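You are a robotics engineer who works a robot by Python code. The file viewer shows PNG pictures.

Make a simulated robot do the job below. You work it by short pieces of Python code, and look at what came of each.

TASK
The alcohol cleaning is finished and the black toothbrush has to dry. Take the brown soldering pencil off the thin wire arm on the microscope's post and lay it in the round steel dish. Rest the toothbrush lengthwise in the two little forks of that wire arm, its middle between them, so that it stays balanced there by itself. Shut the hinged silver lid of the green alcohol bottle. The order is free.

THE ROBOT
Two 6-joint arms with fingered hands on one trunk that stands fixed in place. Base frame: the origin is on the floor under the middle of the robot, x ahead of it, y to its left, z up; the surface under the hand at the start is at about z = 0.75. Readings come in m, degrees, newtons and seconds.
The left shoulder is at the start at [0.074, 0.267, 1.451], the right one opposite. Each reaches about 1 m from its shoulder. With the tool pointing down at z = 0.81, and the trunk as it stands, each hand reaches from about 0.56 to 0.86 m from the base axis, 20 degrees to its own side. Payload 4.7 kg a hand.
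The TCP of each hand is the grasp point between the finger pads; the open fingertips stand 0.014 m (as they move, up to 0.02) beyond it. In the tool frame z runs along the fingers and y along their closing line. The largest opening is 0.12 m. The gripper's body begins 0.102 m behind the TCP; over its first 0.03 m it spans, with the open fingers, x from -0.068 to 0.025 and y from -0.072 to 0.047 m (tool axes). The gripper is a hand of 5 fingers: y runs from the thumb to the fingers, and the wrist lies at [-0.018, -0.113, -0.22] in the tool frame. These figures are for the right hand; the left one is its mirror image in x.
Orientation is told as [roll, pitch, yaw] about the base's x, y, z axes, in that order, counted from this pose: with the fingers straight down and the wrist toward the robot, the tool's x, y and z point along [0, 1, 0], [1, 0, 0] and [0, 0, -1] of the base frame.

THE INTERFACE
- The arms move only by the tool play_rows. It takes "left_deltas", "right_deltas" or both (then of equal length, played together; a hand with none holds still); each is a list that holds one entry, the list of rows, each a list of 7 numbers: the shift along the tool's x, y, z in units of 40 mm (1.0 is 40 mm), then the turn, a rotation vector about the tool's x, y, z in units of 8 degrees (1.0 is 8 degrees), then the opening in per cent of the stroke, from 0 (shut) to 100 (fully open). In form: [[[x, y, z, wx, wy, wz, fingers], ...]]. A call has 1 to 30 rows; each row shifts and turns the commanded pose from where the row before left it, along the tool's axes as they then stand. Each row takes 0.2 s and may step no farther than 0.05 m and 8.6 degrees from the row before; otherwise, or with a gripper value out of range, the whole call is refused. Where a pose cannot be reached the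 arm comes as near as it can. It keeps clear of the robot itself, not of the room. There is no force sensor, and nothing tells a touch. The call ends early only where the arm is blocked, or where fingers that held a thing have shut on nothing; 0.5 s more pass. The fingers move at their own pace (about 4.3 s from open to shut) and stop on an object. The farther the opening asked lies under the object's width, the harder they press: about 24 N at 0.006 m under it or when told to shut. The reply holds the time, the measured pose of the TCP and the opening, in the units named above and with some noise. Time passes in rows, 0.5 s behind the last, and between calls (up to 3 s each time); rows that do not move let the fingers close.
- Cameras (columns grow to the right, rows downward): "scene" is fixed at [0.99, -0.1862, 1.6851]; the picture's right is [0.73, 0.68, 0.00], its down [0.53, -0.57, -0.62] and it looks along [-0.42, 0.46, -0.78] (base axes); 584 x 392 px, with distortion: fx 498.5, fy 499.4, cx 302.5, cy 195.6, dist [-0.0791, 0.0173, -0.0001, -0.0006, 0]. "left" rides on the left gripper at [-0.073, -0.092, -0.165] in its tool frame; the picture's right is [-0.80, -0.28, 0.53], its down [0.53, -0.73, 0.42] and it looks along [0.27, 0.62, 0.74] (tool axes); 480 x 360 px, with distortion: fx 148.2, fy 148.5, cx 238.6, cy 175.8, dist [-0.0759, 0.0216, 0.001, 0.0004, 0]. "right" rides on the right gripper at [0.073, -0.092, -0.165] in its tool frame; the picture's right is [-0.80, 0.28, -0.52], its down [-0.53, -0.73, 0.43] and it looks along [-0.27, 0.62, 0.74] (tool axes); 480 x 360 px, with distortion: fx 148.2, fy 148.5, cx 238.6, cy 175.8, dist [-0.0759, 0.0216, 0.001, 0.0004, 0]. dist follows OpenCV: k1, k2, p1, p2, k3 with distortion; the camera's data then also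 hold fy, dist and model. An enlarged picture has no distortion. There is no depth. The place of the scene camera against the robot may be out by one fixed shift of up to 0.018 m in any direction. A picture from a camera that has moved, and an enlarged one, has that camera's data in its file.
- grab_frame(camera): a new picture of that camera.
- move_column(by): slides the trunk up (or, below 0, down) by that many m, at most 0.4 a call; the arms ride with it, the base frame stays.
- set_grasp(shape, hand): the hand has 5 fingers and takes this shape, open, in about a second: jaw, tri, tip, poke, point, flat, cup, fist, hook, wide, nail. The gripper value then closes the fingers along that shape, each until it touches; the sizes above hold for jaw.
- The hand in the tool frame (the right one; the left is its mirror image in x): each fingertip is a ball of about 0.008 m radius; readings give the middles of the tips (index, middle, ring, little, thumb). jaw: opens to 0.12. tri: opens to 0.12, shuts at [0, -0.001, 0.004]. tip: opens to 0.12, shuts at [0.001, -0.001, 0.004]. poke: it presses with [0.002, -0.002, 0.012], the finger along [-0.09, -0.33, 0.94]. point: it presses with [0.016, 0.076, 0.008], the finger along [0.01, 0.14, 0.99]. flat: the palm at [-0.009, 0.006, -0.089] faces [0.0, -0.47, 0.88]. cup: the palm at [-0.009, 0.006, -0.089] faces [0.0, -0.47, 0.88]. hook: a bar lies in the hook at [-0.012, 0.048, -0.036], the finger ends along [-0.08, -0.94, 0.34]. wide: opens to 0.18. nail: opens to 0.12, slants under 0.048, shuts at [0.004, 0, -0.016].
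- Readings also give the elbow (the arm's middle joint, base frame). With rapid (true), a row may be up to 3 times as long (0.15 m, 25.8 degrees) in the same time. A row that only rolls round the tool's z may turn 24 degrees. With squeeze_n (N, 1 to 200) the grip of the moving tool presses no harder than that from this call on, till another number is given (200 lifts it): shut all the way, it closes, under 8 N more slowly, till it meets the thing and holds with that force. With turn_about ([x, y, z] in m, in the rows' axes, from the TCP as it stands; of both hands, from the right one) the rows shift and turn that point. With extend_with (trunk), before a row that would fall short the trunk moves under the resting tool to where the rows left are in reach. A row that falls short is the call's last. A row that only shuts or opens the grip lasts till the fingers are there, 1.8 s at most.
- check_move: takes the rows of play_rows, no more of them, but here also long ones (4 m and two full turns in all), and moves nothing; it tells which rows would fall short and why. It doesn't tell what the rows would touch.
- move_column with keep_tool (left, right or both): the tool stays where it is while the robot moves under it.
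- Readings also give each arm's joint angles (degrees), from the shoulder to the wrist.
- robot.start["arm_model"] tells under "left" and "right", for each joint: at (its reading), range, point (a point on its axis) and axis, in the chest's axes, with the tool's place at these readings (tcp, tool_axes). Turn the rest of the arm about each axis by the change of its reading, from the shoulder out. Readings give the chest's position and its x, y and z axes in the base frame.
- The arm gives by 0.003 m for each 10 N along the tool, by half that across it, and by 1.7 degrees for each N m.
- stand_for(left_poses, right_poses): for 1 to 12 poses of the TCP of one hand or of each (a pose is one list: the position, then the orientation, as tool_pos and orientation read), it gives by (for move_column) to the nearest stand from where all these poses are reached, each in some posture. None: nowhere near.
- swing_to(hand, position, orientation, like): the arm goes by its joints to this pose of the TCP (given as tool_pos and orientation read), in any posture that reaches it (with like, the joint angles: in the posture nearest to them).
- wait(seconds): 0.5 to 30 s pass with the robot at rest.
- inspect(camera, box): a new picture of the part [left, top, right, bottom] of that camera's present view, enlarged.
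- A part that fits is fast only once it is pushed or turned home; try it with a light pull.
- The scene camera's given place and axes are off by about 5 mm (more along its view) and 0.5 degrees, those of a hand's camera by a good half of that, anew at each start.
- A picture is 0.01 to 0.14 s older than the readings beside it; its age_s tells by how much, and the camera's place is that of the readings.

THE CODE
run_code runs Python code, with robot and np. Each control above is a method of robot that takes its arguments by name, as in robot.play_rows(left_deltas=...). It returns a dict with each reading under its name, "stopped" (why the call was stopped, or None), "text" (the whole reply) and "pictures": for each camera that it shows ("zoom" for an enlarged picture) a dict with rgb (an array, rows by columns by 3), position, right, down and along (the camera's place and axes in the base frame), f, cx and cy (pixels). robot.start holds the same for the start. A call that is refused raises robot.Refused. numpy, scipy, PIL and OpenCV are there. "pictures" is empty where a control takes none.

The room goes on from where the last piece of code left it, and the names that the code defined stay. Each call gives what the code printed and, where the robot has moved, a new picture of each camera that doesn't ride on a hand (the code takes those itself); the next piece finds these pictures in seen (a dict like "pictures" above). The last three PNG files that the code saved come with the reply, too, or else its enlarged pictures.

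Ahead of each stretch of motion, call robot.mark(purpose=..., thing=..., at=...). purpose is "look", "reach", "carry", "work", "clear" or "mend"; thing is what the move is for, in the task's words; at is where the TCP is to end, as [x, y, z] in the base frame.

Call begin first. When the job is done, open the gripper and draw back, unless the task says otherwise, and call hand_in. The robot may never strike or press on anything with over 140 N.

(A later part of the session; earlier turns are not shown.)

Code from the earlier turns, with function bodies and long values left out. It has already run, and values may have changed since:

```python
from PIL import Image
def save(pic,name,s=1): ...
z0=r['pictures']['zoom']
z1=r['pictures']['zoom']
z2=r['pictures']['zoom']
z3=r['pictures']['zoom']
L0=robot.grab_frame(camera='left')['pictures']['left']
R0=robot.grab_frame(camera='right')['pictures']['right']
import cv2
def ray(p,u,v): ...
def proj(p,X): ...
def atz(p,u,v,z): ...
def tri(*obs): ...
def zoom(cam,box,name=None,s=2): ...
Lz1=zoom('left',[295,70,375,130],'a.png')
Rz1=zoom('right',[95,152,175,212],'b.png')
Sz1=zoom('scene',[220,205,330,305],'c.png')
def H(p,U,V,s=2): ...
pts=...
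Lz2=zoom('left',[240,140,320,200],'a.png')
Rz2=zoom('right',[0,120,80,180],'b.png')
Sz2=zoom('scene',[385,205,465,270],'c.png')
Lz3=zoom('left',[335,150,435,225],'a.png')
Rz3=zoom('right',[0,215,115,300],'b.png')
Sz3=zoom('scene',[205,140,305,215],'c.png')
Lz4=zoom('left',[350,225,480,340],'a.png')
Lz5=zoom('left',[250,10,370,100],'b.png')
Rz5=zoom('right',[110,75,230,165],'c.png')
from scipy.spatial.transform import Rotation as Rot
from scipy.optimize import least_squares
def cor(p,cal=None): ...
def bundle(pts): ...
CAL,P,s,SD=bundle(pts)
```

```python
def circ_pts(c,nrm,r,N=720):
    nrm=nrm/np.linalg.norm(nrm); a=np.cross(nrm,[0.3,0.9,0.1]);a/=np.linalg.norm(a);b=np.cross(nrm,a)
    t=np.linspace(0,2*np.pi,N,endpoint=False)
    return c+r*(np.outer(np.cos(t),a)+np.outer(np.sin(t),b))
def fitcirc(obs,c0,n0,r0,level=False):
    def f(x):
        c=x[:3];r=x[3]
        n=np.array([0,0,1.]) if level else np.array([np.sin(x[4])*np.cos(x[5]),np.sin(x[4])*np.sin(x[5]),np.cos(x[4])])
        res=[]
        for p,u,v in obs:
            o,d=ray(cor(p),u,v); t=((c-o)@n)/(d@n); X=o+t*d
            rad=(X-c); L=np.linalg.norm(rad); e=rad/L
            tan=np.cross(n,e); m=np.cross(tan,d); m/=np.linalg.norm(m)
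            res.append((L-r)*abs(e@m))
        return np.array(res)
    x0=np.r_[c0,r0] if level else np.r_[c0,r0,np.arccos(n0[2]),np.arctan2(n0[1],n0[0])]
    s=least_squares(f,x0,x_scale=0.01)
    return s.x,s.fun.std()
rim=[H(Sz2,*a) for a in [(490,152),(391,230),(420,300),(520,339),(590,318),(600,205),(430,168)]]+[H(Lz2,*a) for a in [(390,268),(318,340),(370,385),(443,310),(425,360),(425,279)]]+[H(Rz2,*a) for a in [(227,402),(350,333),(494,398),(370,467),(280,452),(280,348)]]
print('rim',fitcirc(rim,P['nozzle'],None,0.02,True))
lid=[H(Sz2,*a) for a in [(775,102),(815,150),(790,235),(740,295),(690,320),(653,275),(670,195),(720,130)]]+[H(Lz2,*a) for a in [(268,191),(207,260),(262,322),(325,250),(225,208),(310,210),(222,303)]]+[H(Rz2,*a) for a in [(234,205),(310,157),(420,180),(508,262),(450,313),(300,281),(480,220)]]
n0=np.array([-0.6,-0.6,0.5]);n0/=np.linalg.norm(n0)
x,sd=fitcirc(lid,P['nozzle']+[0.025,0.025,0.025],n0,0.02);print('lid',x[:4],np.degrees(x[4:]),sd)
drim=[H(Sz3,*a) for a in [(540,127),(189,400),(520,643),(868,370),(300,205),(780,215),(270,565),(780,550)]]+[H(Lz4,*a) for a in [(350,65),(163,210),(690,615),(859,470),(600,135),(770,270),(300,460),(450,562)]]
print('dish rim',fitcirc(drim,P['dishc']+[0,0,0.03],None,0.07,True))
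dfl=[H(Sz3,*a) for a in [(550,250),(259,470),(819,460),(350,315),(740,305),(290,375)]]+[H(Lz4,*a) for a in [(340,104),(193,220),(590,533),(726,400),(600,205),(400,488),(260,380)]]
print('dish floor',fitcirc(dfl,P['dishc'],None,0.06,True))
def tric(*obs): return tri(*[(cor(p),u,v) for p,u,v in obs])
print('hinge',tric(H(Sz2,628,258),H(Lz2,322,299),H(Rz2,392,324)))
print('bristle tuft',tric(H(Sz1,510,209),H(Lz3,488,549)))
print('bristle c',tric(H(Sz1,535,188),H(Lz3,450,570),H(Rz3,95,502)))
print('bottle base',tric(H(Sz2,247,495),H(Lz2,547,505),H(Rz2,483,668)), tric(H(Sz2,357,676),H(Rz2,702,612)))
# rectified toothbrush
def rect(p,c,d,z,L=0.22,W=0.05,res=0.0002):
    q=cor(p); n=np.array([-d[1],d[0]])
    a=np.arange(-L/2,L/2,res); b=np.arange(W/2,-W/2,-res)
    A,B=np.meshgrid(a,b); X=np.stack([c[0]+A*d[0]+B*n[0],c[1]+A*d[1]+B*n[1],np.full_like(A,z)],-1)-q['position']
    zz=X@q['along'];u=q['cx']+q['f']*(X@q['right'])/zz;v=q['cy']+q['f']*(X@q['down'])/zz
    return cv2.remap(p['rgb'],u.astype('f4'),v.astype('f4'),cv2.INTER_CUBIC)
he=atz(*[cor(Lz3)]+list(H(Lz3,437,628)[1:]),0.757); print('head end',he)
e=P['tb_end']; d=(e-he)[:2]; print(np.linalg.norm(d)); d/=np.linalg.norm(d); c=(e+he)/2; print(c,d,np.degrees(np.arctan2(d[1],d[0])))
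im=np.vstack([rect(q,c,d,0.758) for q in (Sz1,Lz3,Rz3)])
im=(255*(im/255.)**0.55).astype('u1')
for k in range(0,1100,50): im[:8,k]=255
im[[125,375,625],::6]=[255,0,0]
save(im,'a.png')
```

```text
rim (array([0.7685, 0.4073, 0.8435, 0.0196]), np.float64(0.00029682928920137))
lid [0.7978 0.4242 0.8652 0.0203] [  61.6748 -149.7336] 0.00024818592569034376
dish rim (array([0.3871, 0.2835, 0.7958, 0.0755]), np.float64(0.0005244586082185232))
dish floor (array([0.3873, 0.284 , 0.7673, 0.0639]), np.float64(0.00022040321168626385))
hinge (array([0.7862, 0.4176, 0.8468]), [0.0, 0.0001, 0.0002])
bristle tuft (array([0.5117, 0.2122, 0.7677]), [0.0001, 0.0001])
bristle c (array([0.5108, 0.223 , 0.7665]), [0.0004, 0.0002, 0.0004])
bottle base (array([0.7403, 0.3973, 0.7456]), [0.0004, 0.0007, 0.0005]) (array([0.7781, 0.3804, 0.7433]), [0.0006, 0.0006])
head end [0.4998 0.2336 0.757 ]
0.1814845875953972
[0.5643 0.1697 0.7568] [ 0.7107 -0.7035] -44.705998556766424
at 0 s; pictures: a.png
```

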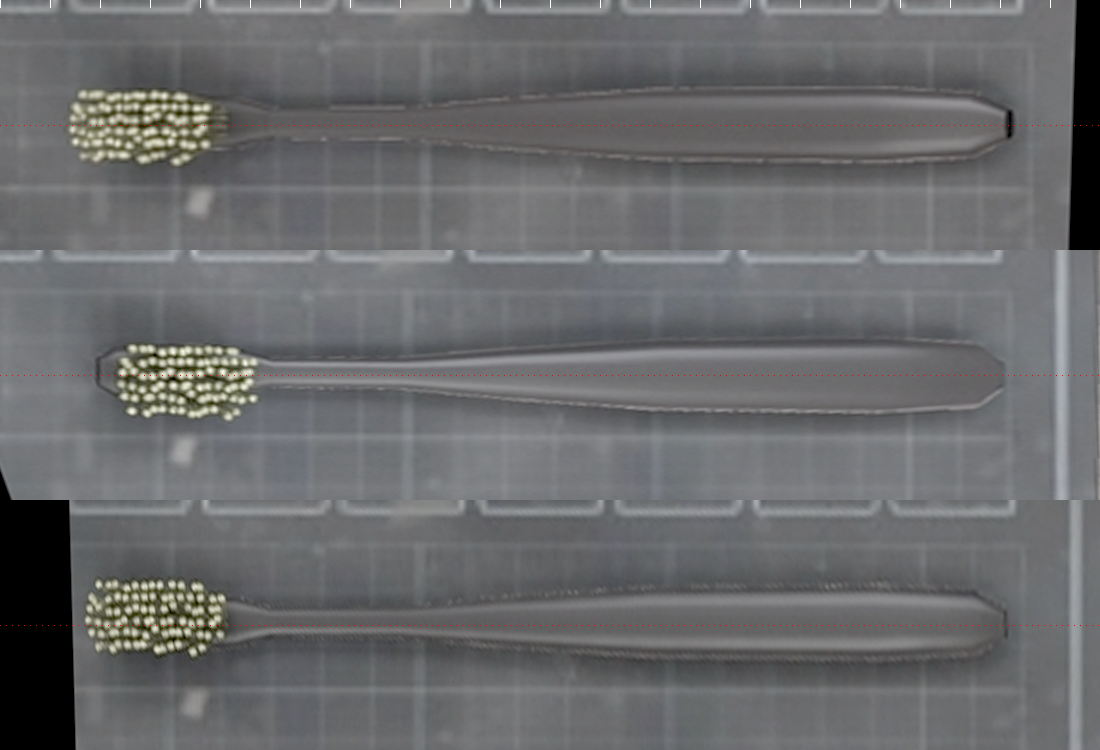

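```python
cands={'z3':[H(z3,615,265),H(z3,722,425),H(z3,645,645),H(z3,678,655)],'L':[H(Lz1,340,520),H(Lz1,392,552),H(Lz1,372,508),H(Lz1,395,472),H(Lz1,460,243)],'R':[H(Rz1,392,328),H(Rz1,505,388),H(Rz1,610,355),H(Rz1,627,160),H(Rz1,615,312)]}
import itertools
for a,b in itertools.combinations(cands,2):
    for i,p in enumerate(cands[a]):
        for j,q in enumerate(cands[b]):
            X,r=tric(p,q)
            if r[0]<0.002: print(a,i,b,j,X,r)
Sz4=zoom('scene',[325,295,400,385],'a.png')
Lz6=zoom('left',[315,80,355,120],'b.png')
Rz6=zoom('right',[112,165,160,200],'c.png')
```

```text
z3 0 L 1 [0.7956 0.1703 0.8743] [0.0012, 0.0012]
z3 0 L 3 [0.8013 0.1625 0.8943] [0.0002, 0.0002]
z3 1 L 0 [0.824  0.1658 0.865 ] [0.0, 0.0]
z3 2 L 1 [0.8321 0.1446 0.828 ] [0.0014, 0.0014]
z3 2 L 4 [0.8462 0.112  0.9088] [0.0, 0.0]
z3 3 L 1 [0.8352 0.1455 0.8267] [0.0011, 0.0011]
z3 3 L 3 [0.8405 0.1375 0.8503] [0.0005, 0.0005]
z3 0 R 0 [0.8069 0.1499 0.9194] [0.0012, 0.0012]
z3 0 R 3 [0.833  0.1046 1.0268] [0.0015, 0.0015]
z3 1 R 0 [0.8241 0.1653 0.8656] [0.0002, 0.0002]
z3 2 R 1 [0.8329 0.138  0.8387] [0.0013, 0.0013]
z3 2 R 4 [0.8457 0.1125 0.9066] [0.0003, 0.0003]
z3 3 R 4 [0.8488 0.1155 0.9004] [0.0018, 0.0018]
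L 0 R 0 [0.8244 0.1655 0.8645] [0.0001, 0.0001]
L 1 R 1 [0.8388 0.1415 0.8206] [0.0005, 0.0005]
L 2 R 2 [0.8704 0.127  0.8077] [0.0008, 0.0008]
L 3 R 2 [0.8638 0.1231 0.8243] [0.0003, 0.0003]
L 4 R 4 [0.8452 0.1121 0.9091] [0.0006, 0.0006]
at 0 s; pictures: a.png, b.png, c.png
```

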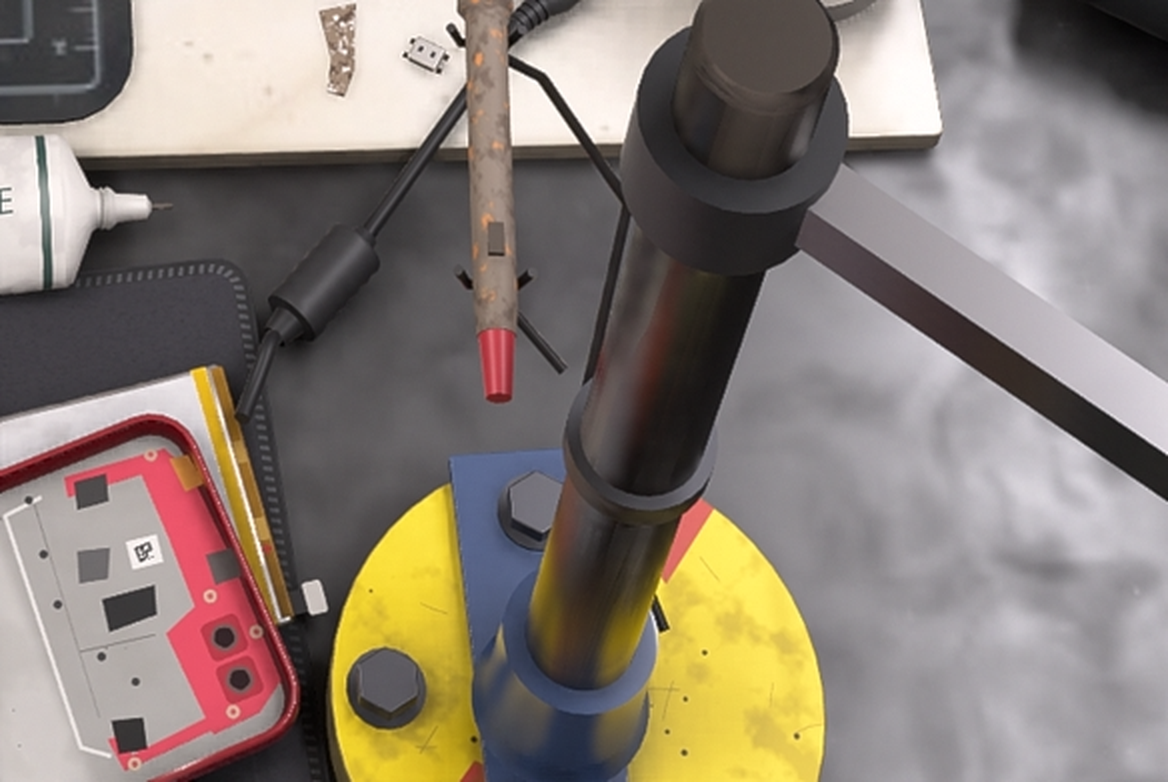

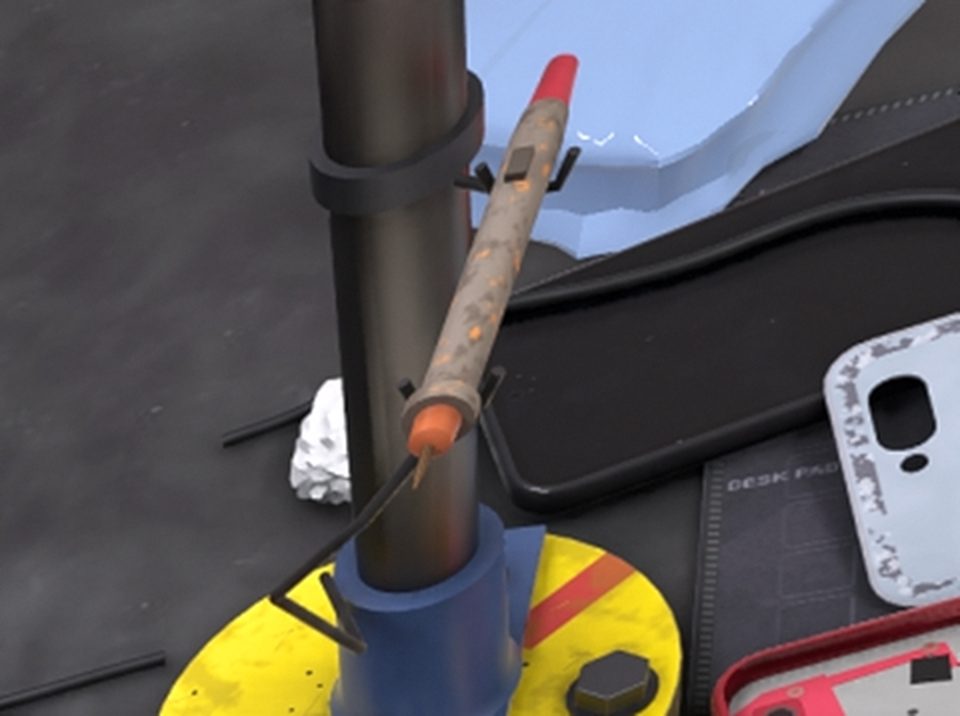

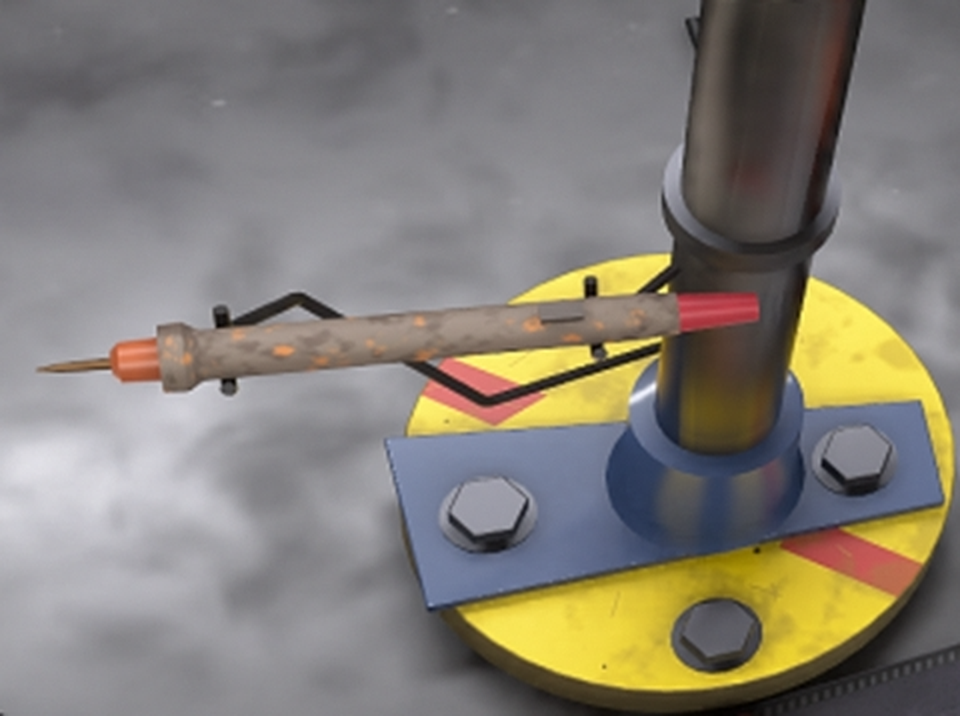

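```python
R00=np.array([[0,1,0],[1,0,0],[0,0,-1.]]).T
def Rof(o): return Rot.from_euler('xyz',o,degrees=True).as_matrix()@R00
def oof(R): return Rot.from_matrix(R@R00.T).as_euler('xyz',degrees=True)
AM=robot.start['arm_model']
CH=np.array(robot.start['chest position']);CA=np.array(robot.start['chest axes']).T
def fk(hand,q,ch=None):
    ch=CH if ch is None else ch
    m=AM[hand];R=np.eye(3);t=np.zeros(3);J=[]
    for i in range(7):
        a=np.array(m['axis'][i]);p=np.array(m['point'][i]);J.append(ch+CA@(R@p+t))
        if np.linalg.norm(a)==0: continue
        Ri=Rot.from_rotvec(a/np.linalg.norm(a)*np.radians(q[i]-m['at'][i])).as_matrix()
        t=t+R@(p-Ri@p);R=R@Ri
    return ch+CA@(R@np.array(m['tcp'])+t),CA@R@np.array(m['tool_axes']).T,np.array(J)
def ik(hand,pos,R,q0,ch=None):
    idx=[0,1,3,4,5,6];rg=np.array(AM[hand]['range'])[idx]
    def f(x):
        q=np.zeros(7);q[idx]=x;p,Rr,_=fk(hand,q,ch)
        return np.r_[(p-pos)*1000,np.degrees(Rot.from_matrix(Rr@R.T).as_rotvec())*3]
    s=least_squares(f,np.clip(np.array(q0)[idx],rg[:,0]+.01,rg[:,1]-.01),bounds=(rg[:,0],rg[:,1]))
    q=np.zeros(7);q[idx]=s.x;return q,np.linalg.norm(s.fun)
qL=np.array(robot.start['left_joint angles'])
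print(fk('left',qL)[0],oof(fk('left',qL)[1]))
poses={'lid':[0.82,0.437,0.87,0,0,30],'lid0':[0.82,0.437,0.87,0,0,0],'lidend':[0.76,0.402,0.86,0,0,30],'pen':[0.81,0.132,0.92,0,0,41.6],'penup':[0.81,0.132,0.97,0,0,41.6],'dish':[0.387,0.284,0.775,0,0,41.6],'dishup':[0.387,0.284,0.85,0,0,41.6],'tb':[0.571,0.163,0.755,0,0,45.3]}
for dz in (0,-0.05,-0.1,-0.15,-0.2):
    print('dz',dz)
    for k,v in poses.items():
        q,e=ik('left',np.array(v[:3]),Rof(v[3:]),qL,CH+[0,0,dz]); print('  ',k,np.round(q),round(e,2),fk('left',q,CH+[0,0,dz])[2][[3,5]].ravel())
print(robot.stand_for(left_poses=list(poses.values()))['text'])
```

```text
[0.5401 0.4522 1.1204] [ 0.0113 -0.108   0.0001]
dz 0
   lid [ 43.  19.   0.  36.  -2. -47.  35.] 0.0 [0.4    0.3605 1.1809 0.7129 0.3958 1.0903]
   lid0 [ 44.  23.   0.  30.  31. -40. -15.] 0.0 [0.404  0.3898 1.1978 0.7066 0.4549 1.0903]
   lidend [ 31.  15.   0.  59.  -6. -59.  37.] 0.0 [0.327  0.3567 1.1137 0.6529 0.3608 1.0803]
   pen [ 49.  -7.   0.  42. -32. -70.  66.] 0.0 [0.404  0.1681 1.1853 0.7133 0.0701 1.1403]
   penup [ 48.  -7.   0.  52. -31. -78.  61.] 0.0 [0.4011 0.1691 1.1818 0.7133 0.0701 1.1903]
   dish [-19. -12.   0. 106. -33. -57.  40.] 0.0 [-0.0308  0.1777  1.0427  0.2903  0.2221  0.9953]
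   dishup [-20. -14.   0. 119. -31. -67.  31.] 0.0 [-0.0301  0.1578  1.0474  0.2903  0.2221  1.0703]
   tb [  9. -16.   0.  73. -49. -62.  63.] 0.0 [0.1633 0.1448 1.0493 0.4785 0.095  0.9753]
dz -0.05
   lid [ 41.  20.   0.  49.  -0. -58.  34.] 0.0 [0.3875 0.3738 1.1221 0.7129 0.3958 1.0903]
   lid0 [ 41.  25.   0.  45.  28. -51.  -8.] 0.0 [0.3856 0.4065 1.1349 0.7066 0.4549 1.0903]
   lidend [ 30.  17.   0.  68.  -4. -67.  35.] 0.0 [0.3256 0.3665 1.0655 0.6529 0.3608 1.0803]
   pen [ 48.  -7.   0.  52. -31. -78.  61.] 0.0 [0.4011 0.1691 1.1318 0.7133 0.0701 1.1403]
   penup [ 49.  -6.   0.  59. -30. -85.  57.] 0.0 [0.4057 0.1692 1.1369 0.7133 0.0701 1.1903]
   dish [-20. -13.   0. 115. -31. -64.  34.] 0.0 [-0.0321  0.1642  0.9962  0.2903  0.2221  0.9953]
   dishup [-19. -16.   0. 127. -31. -75.  26.] 0.0 [-0.0202  0.1465  0.9984  0.2903  0.2221  1.0703]
   tb [  8. -18.   0.  83. -48. -68.  56.] 0.0 [0.154  0.1309 1.0019 0.4785 0.095  0.9753]
dz -0.1
   lid [ 40.  21.   0.  57.   1. -66.  33.] 0.0 [0.3858 0.3847 1.0747 0.7129 0.3958 1.0903]
   lid0 [ 40.  26.   0.  54.  27. -59.  -5.] 0.0 [0.3809 0.4194 1.0868 0.7066 0.4549 1.0903]
   lidend [ 31.  18.   0.  75.  -2. -75.  35.] 0.0 [0.3308 0.3763 1.0224 0.6529 0.3608 1.0803]
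   pen [ 49.  -6.   0.  59. -30. -85.  57.] 0.0 [0.4057 0.1692 1.0869 0.7133 0.0701 1.1403]
   penup [ 51.  -6.   0.  64. -29. -91.  54.] 0.0 [0.4151 0.1695 1.0982 0.7133 0.0701 1.1903]
   dish [-19. -15.   0. 123. -31. -71.  29.] 0.0 [-0.0262  0.1518  0.9481  0.2903  0.2221  0.9953]
   dishup [-16. -17.   0. 135. -32. -83.  21.] 0.0 [-0.0016  0.1384  0.9473  0.2903  0.2221  1.0703]
   tb [  8. -20.   0.  91. -48. -73.  49.] 0.0 [0.1522 0.117  0.9565 0.4785 0.095  0.9753]
dz -0.15
   lid [ 41.  23.   0.  64.   3. -74.  32.] 0.0 [0.3901 0.3946 1.0339 0.7129 0.3958 1.0903]
   lid0 [ 41.  28.   0.  61.  27. -66.  -2.] 0.0 [0.3829 0.4308 1.0459 0.7066 0.4549 1.0903]
   lidend [ 33.  20.   0.  81.  -0. -82.  34.] 0.0 [0.3408 0.3862 0.9837 0.6529 0.3608 1.0803]
   pen [ 51.  -6.   0.  64. -29. -91.  54.] 0.0 [0.4151 0.1695 1.0482 0.7133 0.0701 1.1403]
   penup [ 54.  -5.   0.  67. -28. -97.  51.] 0.0 [0.4278 0.1702 1.0646 0.7133 0.0701 1.1903]
   dish [-18. -17.   0. 131. -32. -79.  24.] 0.0 [-0.0121  0.1419  0.8981  0.2903  0.2221  0.9953]
   dishup [-12. -18.   0. 141. -34. -93.  16.] 0.0 [0.0279 0.1356 0.8943 0.2903 0.2221 1.0703]
   tb [  9. -22.   0.  98. -48. -79.  43.] 0.0 [0.1571 0.1039 0.9127 0.4785 0.095  0.9753]
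dz -0.2
   lid [ 43.  25.   0.  68.   5. -80.  32.] 0.0 [0.3986 0.4035 0.9982 0.7129 0.3958 1.0903]
   lid0 [ 42.  30.   0.  66.  28. -72.   0.] 0.0 [0.3892 0.441  1.0103 0.7066 0.4549 1.0903]
   lidend [ 35.  22.   0.  85.   2. -89.  34.] 0.0 [0.3547 0.396  0.9493 0.6529 0.3608 1.0803]
   pen [ 54.  -5.   0.  67. -28. -97.  51.] 0.0 [0.4278 0.1702 1.0146 0.7133 0.0701 1.1403]
   penup [  58.   -4.    0.   70.  -27. -102.   49.] 0.0 [0.4427 0.1715 1.036  0.7133 0.0701 1.1903]
   dish [-14. -18.   0. 138. -33. -88.  19.] 0.0 [0.0116 0.1362 0.846  0.2903 0.2221 0.9953]
   dishup [  -3.  -20.    0.  144.  -43. -102.   11.] 15.81 [0.0808 0.122  0.8469 0.31   0.2091 1.0642]
   tb [ 11. -23.   0. 105. -48. -86.  38.] 1.8 [0.1705 0.0958 0.8693 0.4803 0.0974 0.9761]
by: None
at 0 s; pictures: scene
```

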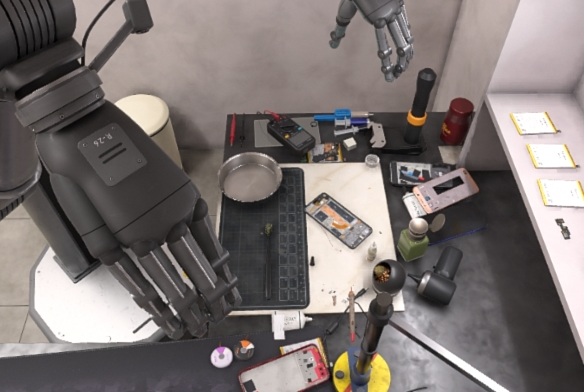

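```python
CMD={'left':[np.array(robot.start['left_tool_pos']),Rof([0,0,0])],'right':[np.array(robot.start['right_tool_pos']),Rof([0,0,0])]}
def row(p0,R0,p1,R1,g):
    return [*(R0.T@(p1-p0)/0.04),*(np.degrees(Rot.from_matrix(R0.T@R1).as_rotvec())/8),g]
def chk(plist,hand='left',g=100):
    p,R=CMD[hand];rows=[]
    for v in plist:
        p1,R1=np.array(v[:3],float),Rof(v[3:]);rows.append([float(a) for a in row(p,R,p1,R1,g)]);p,R=p1,R1
    return robot.check_move(**{hand+'_deltas':[rows]})['text']
for k,v in poses.items():
    print(k,robot.stand_for(left_poses=[v])['text'],'|',chk([v]))
```

```text
lid by: -0.3 | every row is in reach
left fingertips at the last pose, as now bent (base frame): [[0.88, 0.464, 0.867], [0.87, 0.482, 0.866], [0.861, 0.499, 0.871], [0.851, 0.514, 0.893], [0.758, 0.402, 0.868]]
lid0 by: -0.3 | every row is in reach
left fingertips at the last pose, as now bent (base frame): [[0.886, 0.429, 0.867], [0.886, 0.449, 0.866], [0.887, 0.469, 0.871], [0.885, 0.487, 0.893], [0.749, 0.436, 0.868]]
lidend by: -0.3 | every row is in reach
left fingertips at the last pose, as now bent (base frame): [[0.82, 0.429, 0.857], [0.81, 0.447, 0.856], [0.801, 0.464, 0.861], [0.791, 0.479, 0.883], [0.698, 0.367, 0.858]]
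pen by: -0.3 | every row is in reach
left fingertips at the last pose, as now bent (base frame): [[0.863, 0.171, 0.917], [0.85, 0.186, 0.916], [0.838, 0.202, 0.921], [0.824, 0.214, 0.943], [0.756, 0.085, 0.918]]
penup by: -0.2 | every row is in reach
left fingertips at the last pose, as now bent (base frame): [[0.863, 0.171, 0.967], [0.85, 0.186, 0.966], [0.838, 0.202, 0.971], [0.824, 0.214, 0.993], [0.756, 0.086, 0.968]]
dish by: None | left hand would fall short: row 1 (row 1: the arm would meet the robot's body; short by 0.045 m and 4.0 degrees; no clear posture reaches the last pose from here; it does with the tool turned by [-10.0, 11.0, 0.0] degrees about the base axes; with extend_with the robot looks for a place from which the rows are in reach)
left fingertips at the last pose, as now bent (base frame): [[0.44, 0.323, 0.772], [0.427, 0.338, 0.771], [0.415, 0.354, 0.776], [0.401, 0.366, 0.798], [0.333, 0.238, 0.773]]
dishup by: None | left hand would fall short: row 1 (row 1: the arm would meet the robot's body; short by 0.043 m and 5.0 degrees; no clear posture reaches the last pose from here; it does with the tool turned by [-10.0, 11.0, 0.0] degrees about the base axes; with extend_with the robot looks for a place from which the rows are in reach)
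left fingertips at the last pose, as now bent (base frame): [[0.44, 0.323, 0.847], [0.427, 0.338, 0.846], [0.415, 0.354, 0.851], [0.401, 0.366, 0.873], [0.333, 0.238, 0.848]]
tb by: None | left hand would fall short: row 1 (row 1: the arm would meet the robot's body; short by 0.128 m and 12.0 degrees; no clear posture reaches the last pose from here; it does with the tool turned by [-21.0, 21.0, 0.0] degrees about the base axes; with extend_with the robot looks for a place from which the rows are in reach)
left fingertips at the last pose, as now bent (base frame): [[0.622, 0.206, 0.752], [0.607, 0.22, 0.751], [0.594, 0.235, 0.756], [0.58, 0.246, 0.778], [0.52, 0.113, 0.753]]
at 0 s; pictures: scene
```

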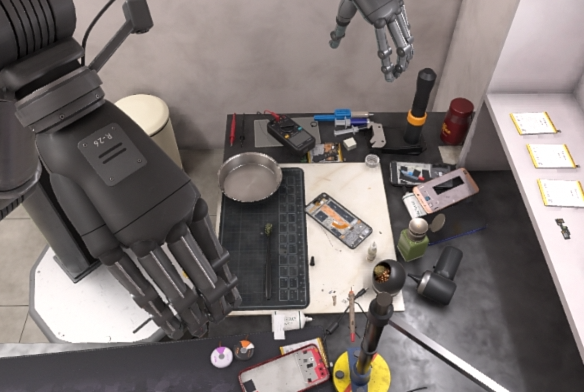

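```python
def Rt(yaw,ty=0,tx=0):
    # ty>0: wrist leans toward tool +x ; tx>0: wrist leans toward tool +y (away from robot)
    return Rof([0,0,yaw])@Rot.from_euler('x',tx,degrees=True).as_matrix()@Rot.from_euler('y',-ty,degrees=True).as_matrix()
print(Rt(0,20)@[0,0,-1],Rt(0,0,20)@[0,0,-1])
import re
def ok(pos,R,hand='left'):
    t=chk([[*pos,*oof(R)]],hand)
    if t.startswith('every'): return 'ok   '
    m=re.search(r'short by ([\d.]+) m',t)
    return ('B' if 'body' in t else 'R')+(m.group(1)[1:] if m else '?')
tbp=[0.571,0.163,0.745]
print('left tb')
for yaw in (45,35,25,15,0):
    print(yaw,[ (ty,ok(tbp,Rt(yaw,ty))) for ty in (0,10,20,30,40)])
print('left tb flipped',[ (ty,ok(tbp,Rt(-135,ty))) for ty in (-30,-15,0,15)])
print('right tb',[ (ty,ok(tbp,Rt(45,ty),'right')) for ty in (0,10,20,30,40)])
print('right fork',[ (ty,ok([0.81,0.132,0.91],Rt(41.6,ty),'right')) for ty in (0,10,20,30,40)])
print('left dish',[(y,ok([0.387,0.284,0.765],Rt(y))) for y in (30,20,10,0,-15,-30)])
print('right dish',[(y,ok([0.387,0.284,0.765],Rt(y),'right')) for y in (40,60,80,100)])
```

```text
[0.     0.342  0.9397] [0.342  0.     0.9397]
left tb
45 [(0, 'B.128'), (10, 'B.104'), (20, 'B.075'), (30, 'B.038'), (40, 'ok   ')]
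35 [(0, 'B.11'), (10, 'B.075'), (20, 'B.027'), (30, 'ok   '), (40, 'ok   ')]
25 [(0, 'B.088'), (10, 'B.035'), (20, 'ok   '), (30, 'ok   '), (40, 'ok   ')]
15 [(0, 'B.058'), (10, 'ok   '), (20, 'ok   '), (30, 'ok   '), (40, 'ok   ')]
0 [(0, 'ok   '), (10, 'ok   '), (20, 'ok   '), (30, 'ok   '), (40, 'ok   ')]
left tb flipped [(-30, 'ok   '), (-15, 'ok   '), (0, 'ok   '), (15, 'R.044')]
right tb [(0, 'B.483'), (10, 'B.494'), (20, 'B.505'), (30, 'B.512'), (40, 'B.519')]
right fork [(0, 'R.041'), (10, 'B.226'), (20, 'B.268'), (30, 'B.295'), (40, 'B.316')]
left dish [(30, 'B.01'), (20, 'ok   '), (10, 'ok   '), (0, 'ok   '), (-15, 'ok   '), (-30, 'ok   ')]
right dish [(40, 'B.623'), (60, 'B.617'), (80, 'B.61'), (100, 'B.602')]
at 0 s; pictures: scene
```

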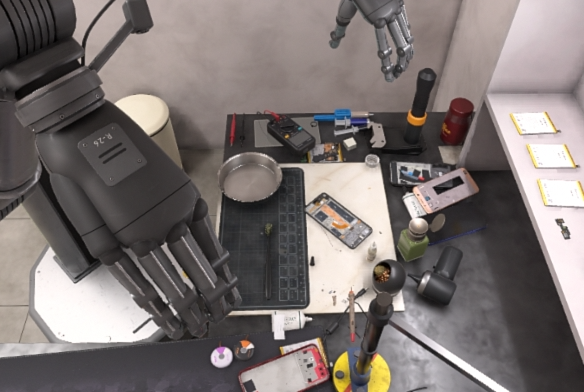

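```python
qR=np.array(robot.start['right_joint angles'])
print(chk([[*tbp,0,0,45]],'right'))
print(chk([[0.81,0.132,0.91,*oof(Rt(41.6,25))]],'right'))
print(robot.stand_for(right_poses=[[*tbp,0,0,45]])['text'])
for ty in (0,10,20,30):
    print(ty,robot.stand_for(right_poses=[[*tbp,*oof(Rt(45,ty))]])['text'],robot.stand_for(right_poses=[[0.81,0.132,0.91,*oof(Rt(41.6,ty))]])['text'])
for dz in (0,-0.1,-0.2,-0.3):
  for ty in (0,25):
    for nm,p,y in (('tb',tbp,45),('fork',[0.81,0.132,0.91],41.6)):
        q,e=ik('right',np.array(p),Rt(y,ty),qR,CH+[0,0,dz]); print(dz,ty,nm,np.round(q),round(e,1),fk('right',q,CH+[0,0,dz])[2][3])
q=qL
for y in range(45,-150,-15):
    q,e=ik('left',np.array(tbp),Rt(y),q); print(y,np.round(q),round(e,1),fk('left',q)[2][3])
```

```text
right hand would fall short: row 1 (row 1: the arm would meet the robot's body; short by 0.483 m and 36.0 degrees; no clear posture reaches the last pose from here; with extend_with the robot looks for a place from which the rows are in reach)
right fingertips at the last pose, as now bent (base frame): [[0.613, 0.215, 0.743], [0.627, 0.201, 0.742], [0.642, 0.187, 0.747], [0.653, 0.173, 0.769], [0.521, 0.113, 0.744]]
right hand would fall short: row 1 (row 1: the arm would meet the robot's body; short by 0.283 m and 32.0 degrees; no clear posture reaches the last pose from here; with extend_with the robot looks for a place from which the rows are in reach)
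right fingertips at the last pose, as now bent (base frame): [[0.857, 0.18, 0.905], [0.869, 0.166, 0.913], [0.88, 0.154, 0.926], [0.884, 0.148, 0.953], [0.758, 0.084, 0.909]]
by: None
0 by: None by: None
10 by: None by: -0.3
20 by: None by: None
30 by: None by: None
0 0 tb [ 28. -23.   0.  38.   5. -35. -35.] 12.3 [ 0.2643 -0.0834  1.1114]
0 0 fork [ 64. -13.   0.  10.  19. -29. -26.] 24.4 [ 0.4371 -0.0957  1.2743]
0 25 tb [ 45. -23.   0.   2. -40.  -8.   6.] 59.6 [ 0.3408 -0.063   1.1773]
0 25 fork [ 63. -19.   0.  10. -30. -27.   3.] 15.6 [ 0.4121 -0.0584  1.2672]
-0.1 0 tb [ 26. -23.   0.  59.  10. -59. -37.] 38.7 [ 0.2519 -0.0858  1.0038]
-0.1 0 fork [ 68. -12.   0.  22.  17. -49. -20.] 0.0 [ 0.448  -0.0974  1.1941]
-0.1 25 tb [ 24. -23.   0.  59.   8. -52. -50.] 92.8 [ 0.2436 -0.0872  0.9991]
-0.1 25 fork [ 59. -20.   0.  36. -21. -50. -12.] 0.0 [ 0.3968 -0.0585  1.144 ]
-0.2 0 tb [ 29. -23.   0.  73.  12. -78. -32.] 54.7 [ 0.2684 -0.0826  0.914 ]
-0.2 0 fork [ 66. -12.   0.  42.  14. -67. -15.] 0.0 [ 0.447  -0.1029  1.0869]
-0.2 25 tb [ 29. -23.   0.  73.   9. -74. -44.] 109.4 [ 0.2673 -0.0829  0.9132]
-0.2 25 fork [ 61. -21.   0.  50. -17. -66. -18.] 0.0 [ 0.4007 -0.0547  1.0532]
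-0.3 0 tb [ 36. -23.   0.  83.  13. -93. -25.] 61.0 [ 0.2992 -0.0756  0.8366]
-0.3 0 fork [ 72. -10.   0.  48.  16. -78. -12.] 0.0 [ 0.4639 -0.1037  1.0246]
-0.3 25 tb [ 37. -23.   0.  82.   8. -92. -36.] 115.2 [ 0.3059 -0.0739  0.8423]
-0.3 25 fork [ 67. -19.   0.  56. -13. -77. -19.] 0.0 [ 0.4221 -0.0529  0.9909]
45 [ 10. -16.   0.  71. -49. -61.  64.] 0.0 [0.1658 0.1477 1.049 ]
30 [  7. -14.   0.  75. -40. -53.  46.] 0.0 [0.1476 0.1604 1.0419]
15 [  5. -12.   0.  78. -27. -49.  25.] 0.0 [0.1382 0.1792 1.0359]
0 [  5.  -8.   0.  79. -11. -47.   4.] 0.0 [0.1375 0.2025 1.0315]
-15 [  6.  -5.   0.  79.   5. -48. -16.] 0.0 [0.1454 0.2275 1.0297]
-30 [  8.  -2.   0.  77.  19. -52. -35.] 0.0 [0.1612 0.2512 1.0312]
-45 [ 11.   1.   0.  73.  30. -57. -52.] 0.0 [0.1839 0.2708 1.0362]
-60 [ 15.   3.   0.  68.  38. -64. -68.] 0.0 [0.2123 0.2843 1.0449]
-75 [ 19.   5.   0.  61.  43. -71. -82.] 0.0 [0.2448 0.291  1.0575]
-90 [ 24.   5.   0.  53.  45. -77. -96.] 0.0 [0.2802 0.2906 1.0741]
-105 [  30.    5.    0.   43.   44.  -82. -110.] 0.0 [0.3174 0.2836 1.0957]
-120 [  36.    5.    0.   31.   41.  -85. -124.] 0.0 [0.3575 0.27   1.1247]
-135 [  47.    4.    0.   10.   37.  -82. -141.] 1.6 [0.4128 0.245  1.1796]
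at 0 s; pictures: scene
```

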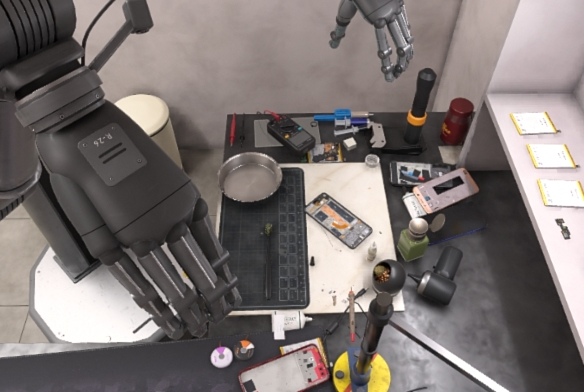

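```python
S0=dict(robot.start['pictures']['scene']);S0['cam']='scene'
tape,_=tric(H(L0,438,200),H(R0,212,128));print('tape',tape,'shelf edge',atz(cor(S0),485,95,tape[2]-0.01),atz(cor(S0),584,330,tape[2]-0.01))
def show(r,h='left'):
    print('t',r['time_s'],'stopped',r['stopped']);
    for k in ('tool_pos','orientation','gripper_width','fingertips','joint angles'): print(' ',k,r[h+'_'+k])
    print('  chest',r['chest position'])
robot.mark(purpose='reach',thing='hinged silver lid of the green alcohol bottle',at=[0.765,0.41,0.878])
r=robot.set_grasp(shape='nail',hand='left');show(r)
r=robot.move_column(by=-0.09);show(r);print(r['right_tool_pos'])
def zoom(cam,box,name=None,s=2):
    z=robot.inspect(camera=cam,box=[int(b) for b in box])['pictures']['zoom'];z['cam']=cam
    if name: save(z,name,s)
    return z
def grab(cam,name=None,s=2):
    z=robot.grab_frame(camera=cam)['pictures'][cam];z['cam']=cam
    if name: save(z,name,s)
    return z
L1=grab('left','a.png');Sz5=zoom('scene',[300,20,450,140],'b.png')
```

```text
tape [1.0858 0.4391 1.0098] shelf edge [0.7189 0.6731 0.9998] [1.1009 0.3118 0.9998]
t 0.9 stopped None
  tool_pos [0.5447, 0.4539, 1.1184]
  orientation [-0.2, 0.0, 0.0]
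  gripper_width 0.1129
  fingertips [[-0.0008, 0.0679, 0.0032], [0.0107, -0.0045, -0.0507], [0.0301, -0.0081, -0.0643], [0.0427, -0.0105, -0.067], [0.0001, -0.0687, 0.0028]]
  joint angles [9.2, 53.7, 0.0, 123.8, 44.2, -84.8, 29.2]
  chest [0.0063, 0.0025, 1.4495]
t 2.9 stopped None
  tool_pos [0.5436, 0.454, 1.0293]
  orientation [-0.2, 0.0, 0.0]
  gripper_width 0.1137
  fingertips [[-0.0004, 0.0672, 0.0031], [0.0112, -0.0037, -0.0555], [0.0302, -0.0078, -0.0661], [0.0441, -0.0104, -0.0745], [0.0001, -0.0687, 0.0028]]
  joint angles [9.3, 53.8, 0.0, 123.9, 44.3, -84.8, 29.3]
  chest [0.0043, 0.0031, 1.3596]
[0.7303, -0.0851, 1.1829]
at 4 s; pictures: scene, a.png, b.png
```

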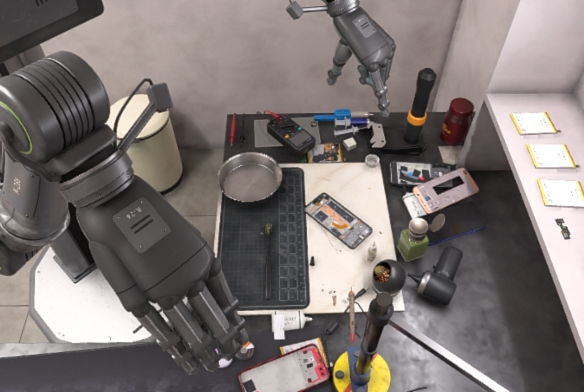

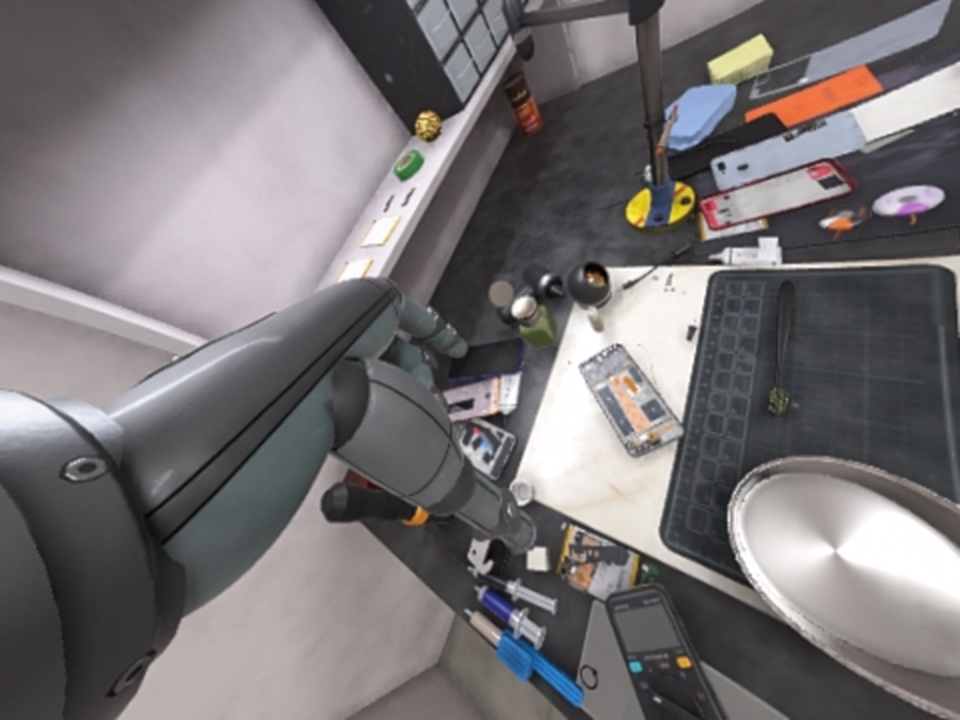

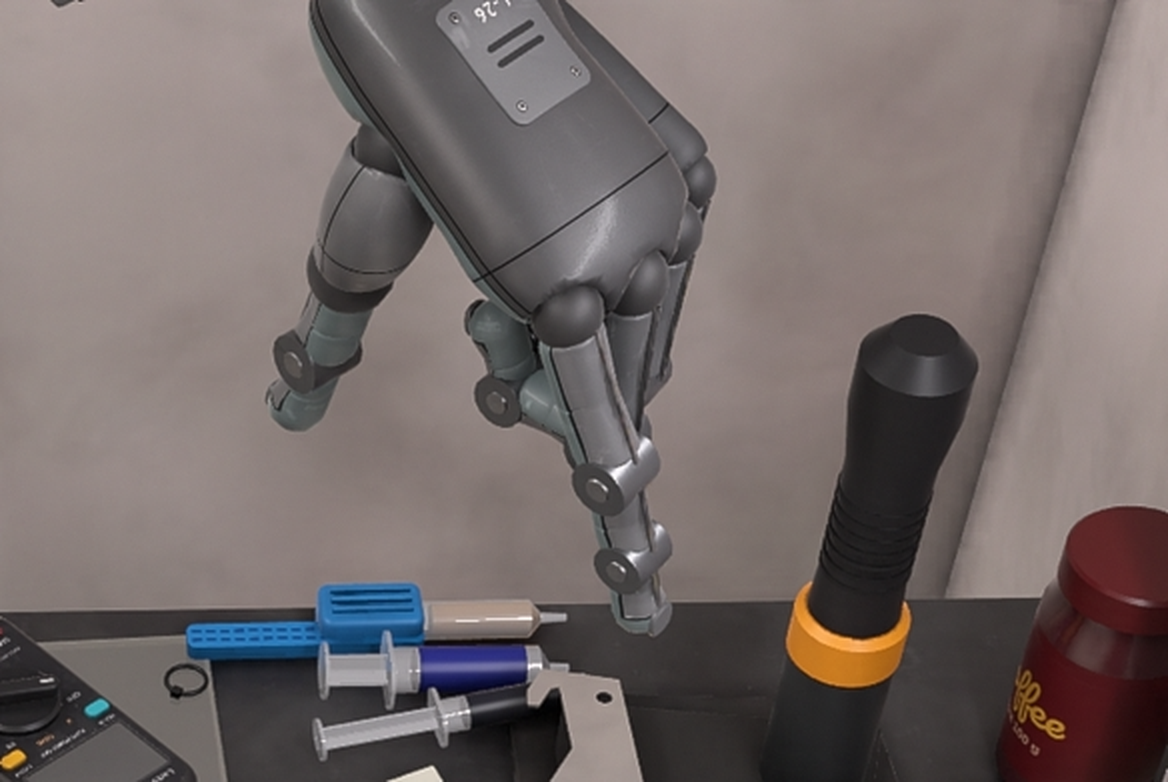

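```python
def tips(r,h='left'):
    R=Rof(r[h+'_orientation']);p=np.array(r[h+'_tool_pos']);return p+np.array(r[h+'_fingertips'])@R.T
def overlay(p,Xs,name,s=2,rad=0,raw=False):
    q=p if raw else cor(p)
    im=np.array(Image.fromarray(p['rgb']).resize((p['rgb'].shape[1]*s,p['rgb'].shape[0]*s),Image.LANCZOS))
    for X in Xs:
        uv=(proj(q,X)+.5)*s-.5
        if np.abs(uv).max()>5000: continue
        c=tuple(int(round(a)) for a in uv)
        cv2.circle(im,c,2,(255,0,0),-1)
        if rad: cv2.circle(im,c,int(rad*q['f']*s/((X-q['position'])@q['along'])),(255,0,0),1)
    save(im,name)
r1=r
T=tips(r);overlay(Sz5,T[[0,1,4]],'a.png',rad=0.008)
Sz6=zoom('scene',[150,300,280,392]);overlay(Sz6,tips(r,'right'),'b.png',rad=0.008)
Lz7=zoom('left',[190,140,290,290]);overlay(Lz7,T[[0,1,4]],'c.png',rad=0.008)
print(robot.grab_frame(camera='left').keys())
```

```text
dict_keys(['stopped', 'text', 'taken', 'pictures'])
at 7 s; pictures: a.png, b.png, c.png
```

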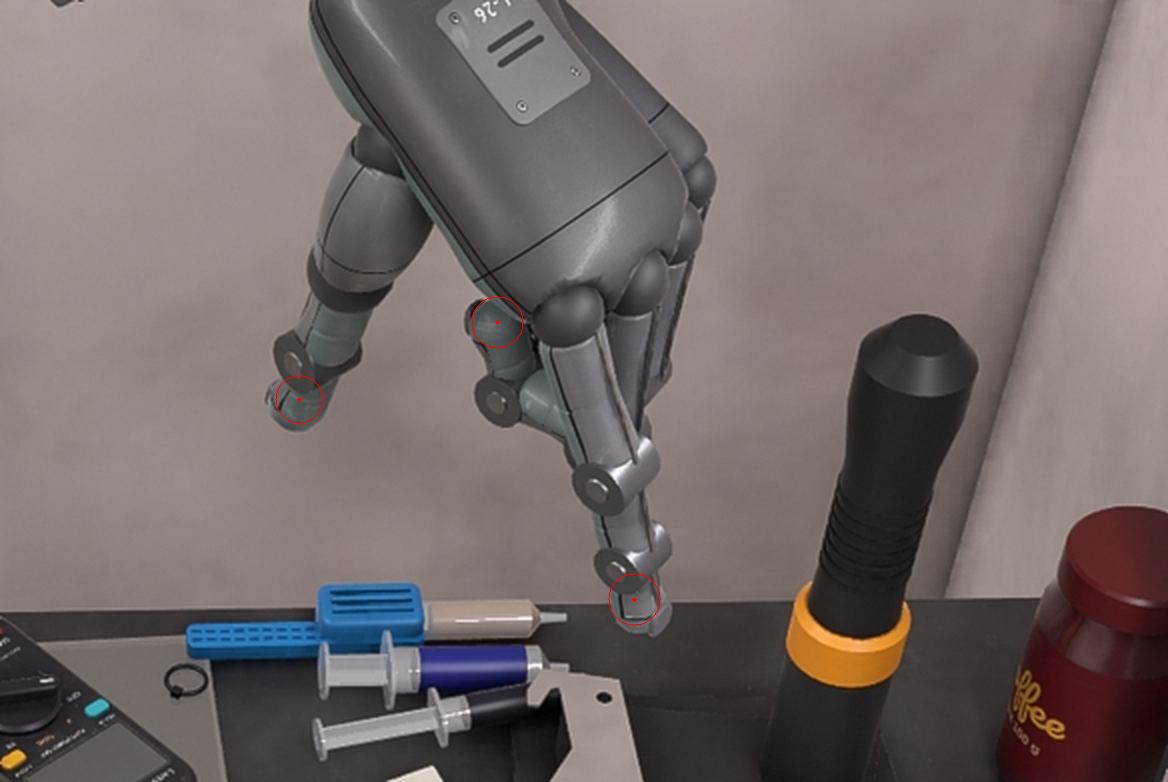

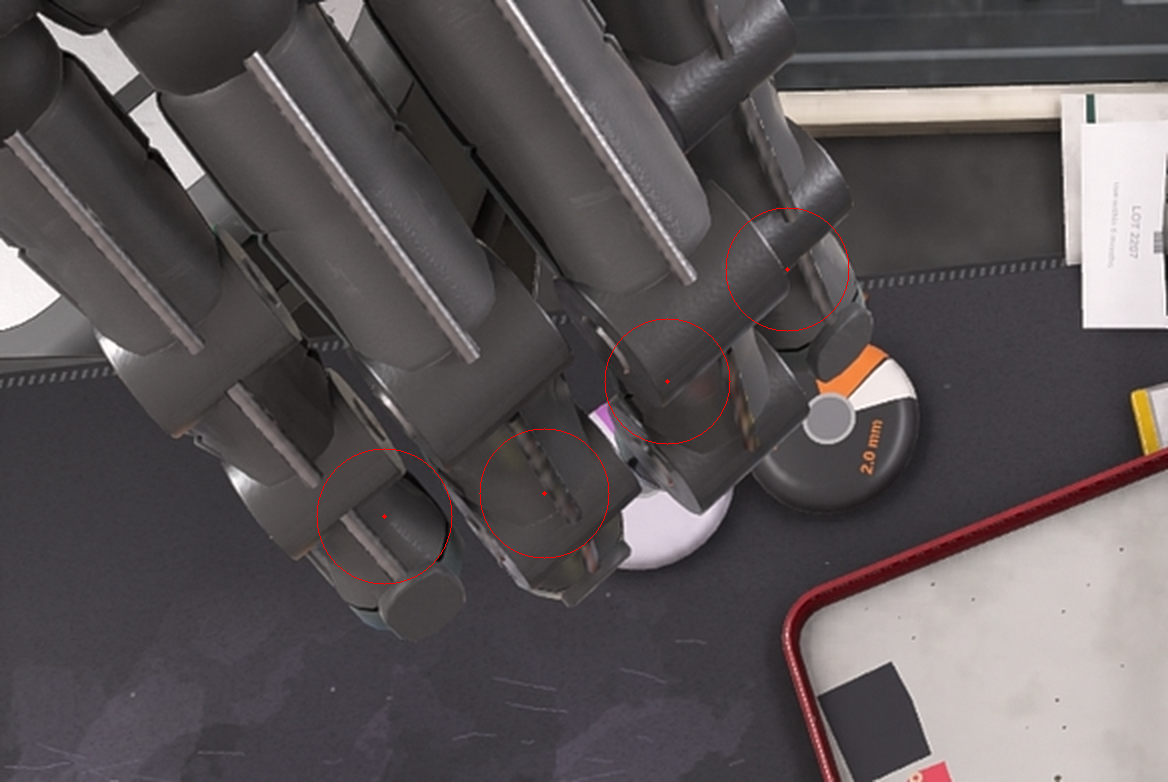

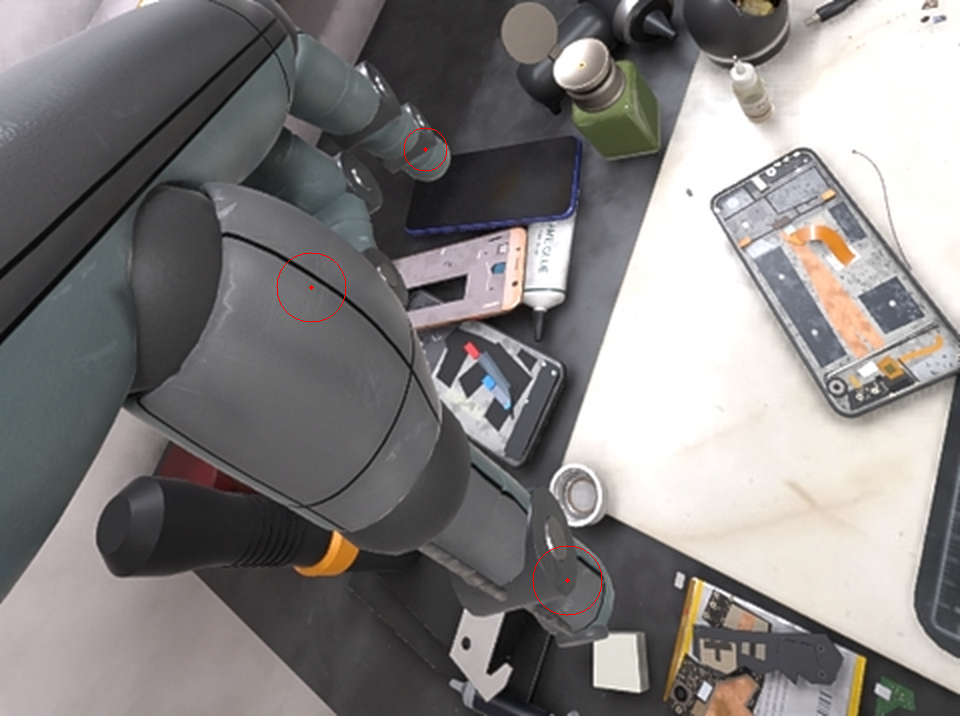

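```python
from scipy.interpolate import PchipInterpolator
from scipy.spatial.transform import Slerp
CMD['left']=[np.array(r1['left_tool_pos']),Rof(r1['left_orientation'])]
G={'left':100.}
def plan(wps,vmax=0.035,wmax=7.0,ramp=2.5,hand='left',n=None,end_slow=None):
    """wps: list of (pos,R,g). Smooth path from the commanded pose; returns list of (p,R,g)."""
    Ps=np.array([CMD[hand][0]]+[np.array(w[0],float) for w in wps]);Rs=[CMD[hand][1]]+[w[1] for w in wps];gs=[G[hand]]+[w[2] for w in wps]
    seg=[max(np.linalg.norm(Ps[i+1]-Ps[i])/vmax,np.degrees(Rot.from_matrix(Rs[i].T@Rs[i+1]).magnitude())/wmax,1e-3) for i in range(len(wps))]
    for i,w in enumerate(wps):
        if len(w)>3: seg[i]=max(seg[i],w[3])
    s=np.r_[0,np.cumsum(seg)];fp=PchipInterpolator(s,Ps);fr=Slerp(s,Rot.from_matrix(np.array(Rs)))
    N=n or int(np.ceil(s[-1]+ramp));t=(np.arange(N)+.5)
    v=np.minimum(1,np.minimum(t,N-t)/ramp);ss=np.clip(np.cumsum(v)/v.sum()*s[-1],0,s[-1])
    return [(fp(a),fr(a).as_matrix(),float(np.interp(a,s,gs))) for a in ss]
def torows(path,hand='left'):
    p,R=CMD[hand];rows=[]
    for p1,R1,g in path:
        rows.append([float(a) for a in row(p,R,p1,R1,g)]);p,R=p1,R1
    a=np.array(rows);assert np.linalg.norm(a[:,:3],axis=1).max()*0.04<=0.0499 and np.linalg.norm(a[:,3:6],axis=1).max()*8<=8.55,(np.linalg.norm(a[:,:3],axis=1).max()*0.04,np.linalg.norm(a[:,3:6],axis=1).max()*8)
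    return rows
def check(path,hand='left'):
    return robot.check_move(**{hand+'_deltas':[torows(path,hand)]})['text'].split('\n')[0]
def play(path,hand='left',**kw):
    assert len(path)<=30,len(path)
    c=check(path,hand); assert c.startswith('every'),c
    r=robot.play_rows(**{hand+'_deltas':[torows(path,hand)]},**kw)
    CMD[hand]=[np.array(path[-1][0]),path[-1][1]];G[hand]=path[-1][2]
    show(r,hand);print('  err mm',(np.array(r[hand+'_tool_pos'])-CMD[hand][0])*1000,'deg',np.degrees(Rot.from_matrix(Rof(r[hand+'_orientation'])@CMD[hand][1].T).as_rotvec()))
    return r
BC=np.array([0.7685,0.4073,0]);U=np.array([np.cos(np.radians(30.3)),np.sin(np.radians(30.3)),0])
RL=Rt(30.3,0,12);IDX=np.array([-0.0005,0.0676,0.003])
def lidp(u,z): return BC+u*U+[0,0,z]-RL@IDX
path=plan([(lidp(0.035,0.94),Rt(28,0,11),100),(lidp(0.064,0.905),RL,100,2),(lidp(0.067,0.877),RL,100,2)])
for p,R,g in path:
    b=p+R@IDX; print(np.round([(b-BC)@U,b[2]],3),np.round(oof(R)))
robot.mark(purpose='reach',thing='hinged silver lid of the green alcohol bottle',at=[float(a) for a in path[-1][0]])
r2=play(path)
L2=grab('left','a.png');Lz8=zoom('left',[200,150,300,225],'b.png');Sz7=zoom('scene',[385,180,485,270],'c.png')
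```

```text
[-0.107  1.025] [-0.  0.  1.]
[-0.089  1.019] [-0.  1.  3.]
[-0.062  1.008] [-1.  3.  8.]
[-0.036  0.995] [-1.  5. 12.]
[-0.013  0.982] [-1.  6. 16.]
[0.008 0.967] [-1.  8. 21.]
[0.025 0.952] [-0. 10. 25.]
[0.04  0.936] [-0. 11. 28.]
[0.057 0.918] [-0. 12. 29.]
[0.065 0.901] [ 0. 12. 30.]
[0.066 0.887] [ 0. 12. 30.]
[0.067 0.879] [ 0. 12. 30.]
[0.067 0.877] [ 0. 12. 30.]
t 10.7 stopped None
  tool_pos [0.7677, 0.4083, 0.8931]
  orientation [0.0, 12.0, 30.1]
  gripper_width 0.1137
  fingertips [[-0.0004, 0.0672, 0.0031], [0.0112, -0.0037, -0.0555], [0.0302, -0.0078, -0.0661], [0.0441, -0.0104, -0.0745], [0.0001, -0.0687, 0.0028]]
  joint angles [38.7, 22.2, 0.0, 66.9, 8.4, -84.0, 31.8]
  chest [0.0069, 0.0015, 1.3595]
  err mm [-1.8437 -0.189  -0.8893] deg [-0.   0.  -0.2]
at 12 s; pictures: scene, a.png, b.png, c.png
```

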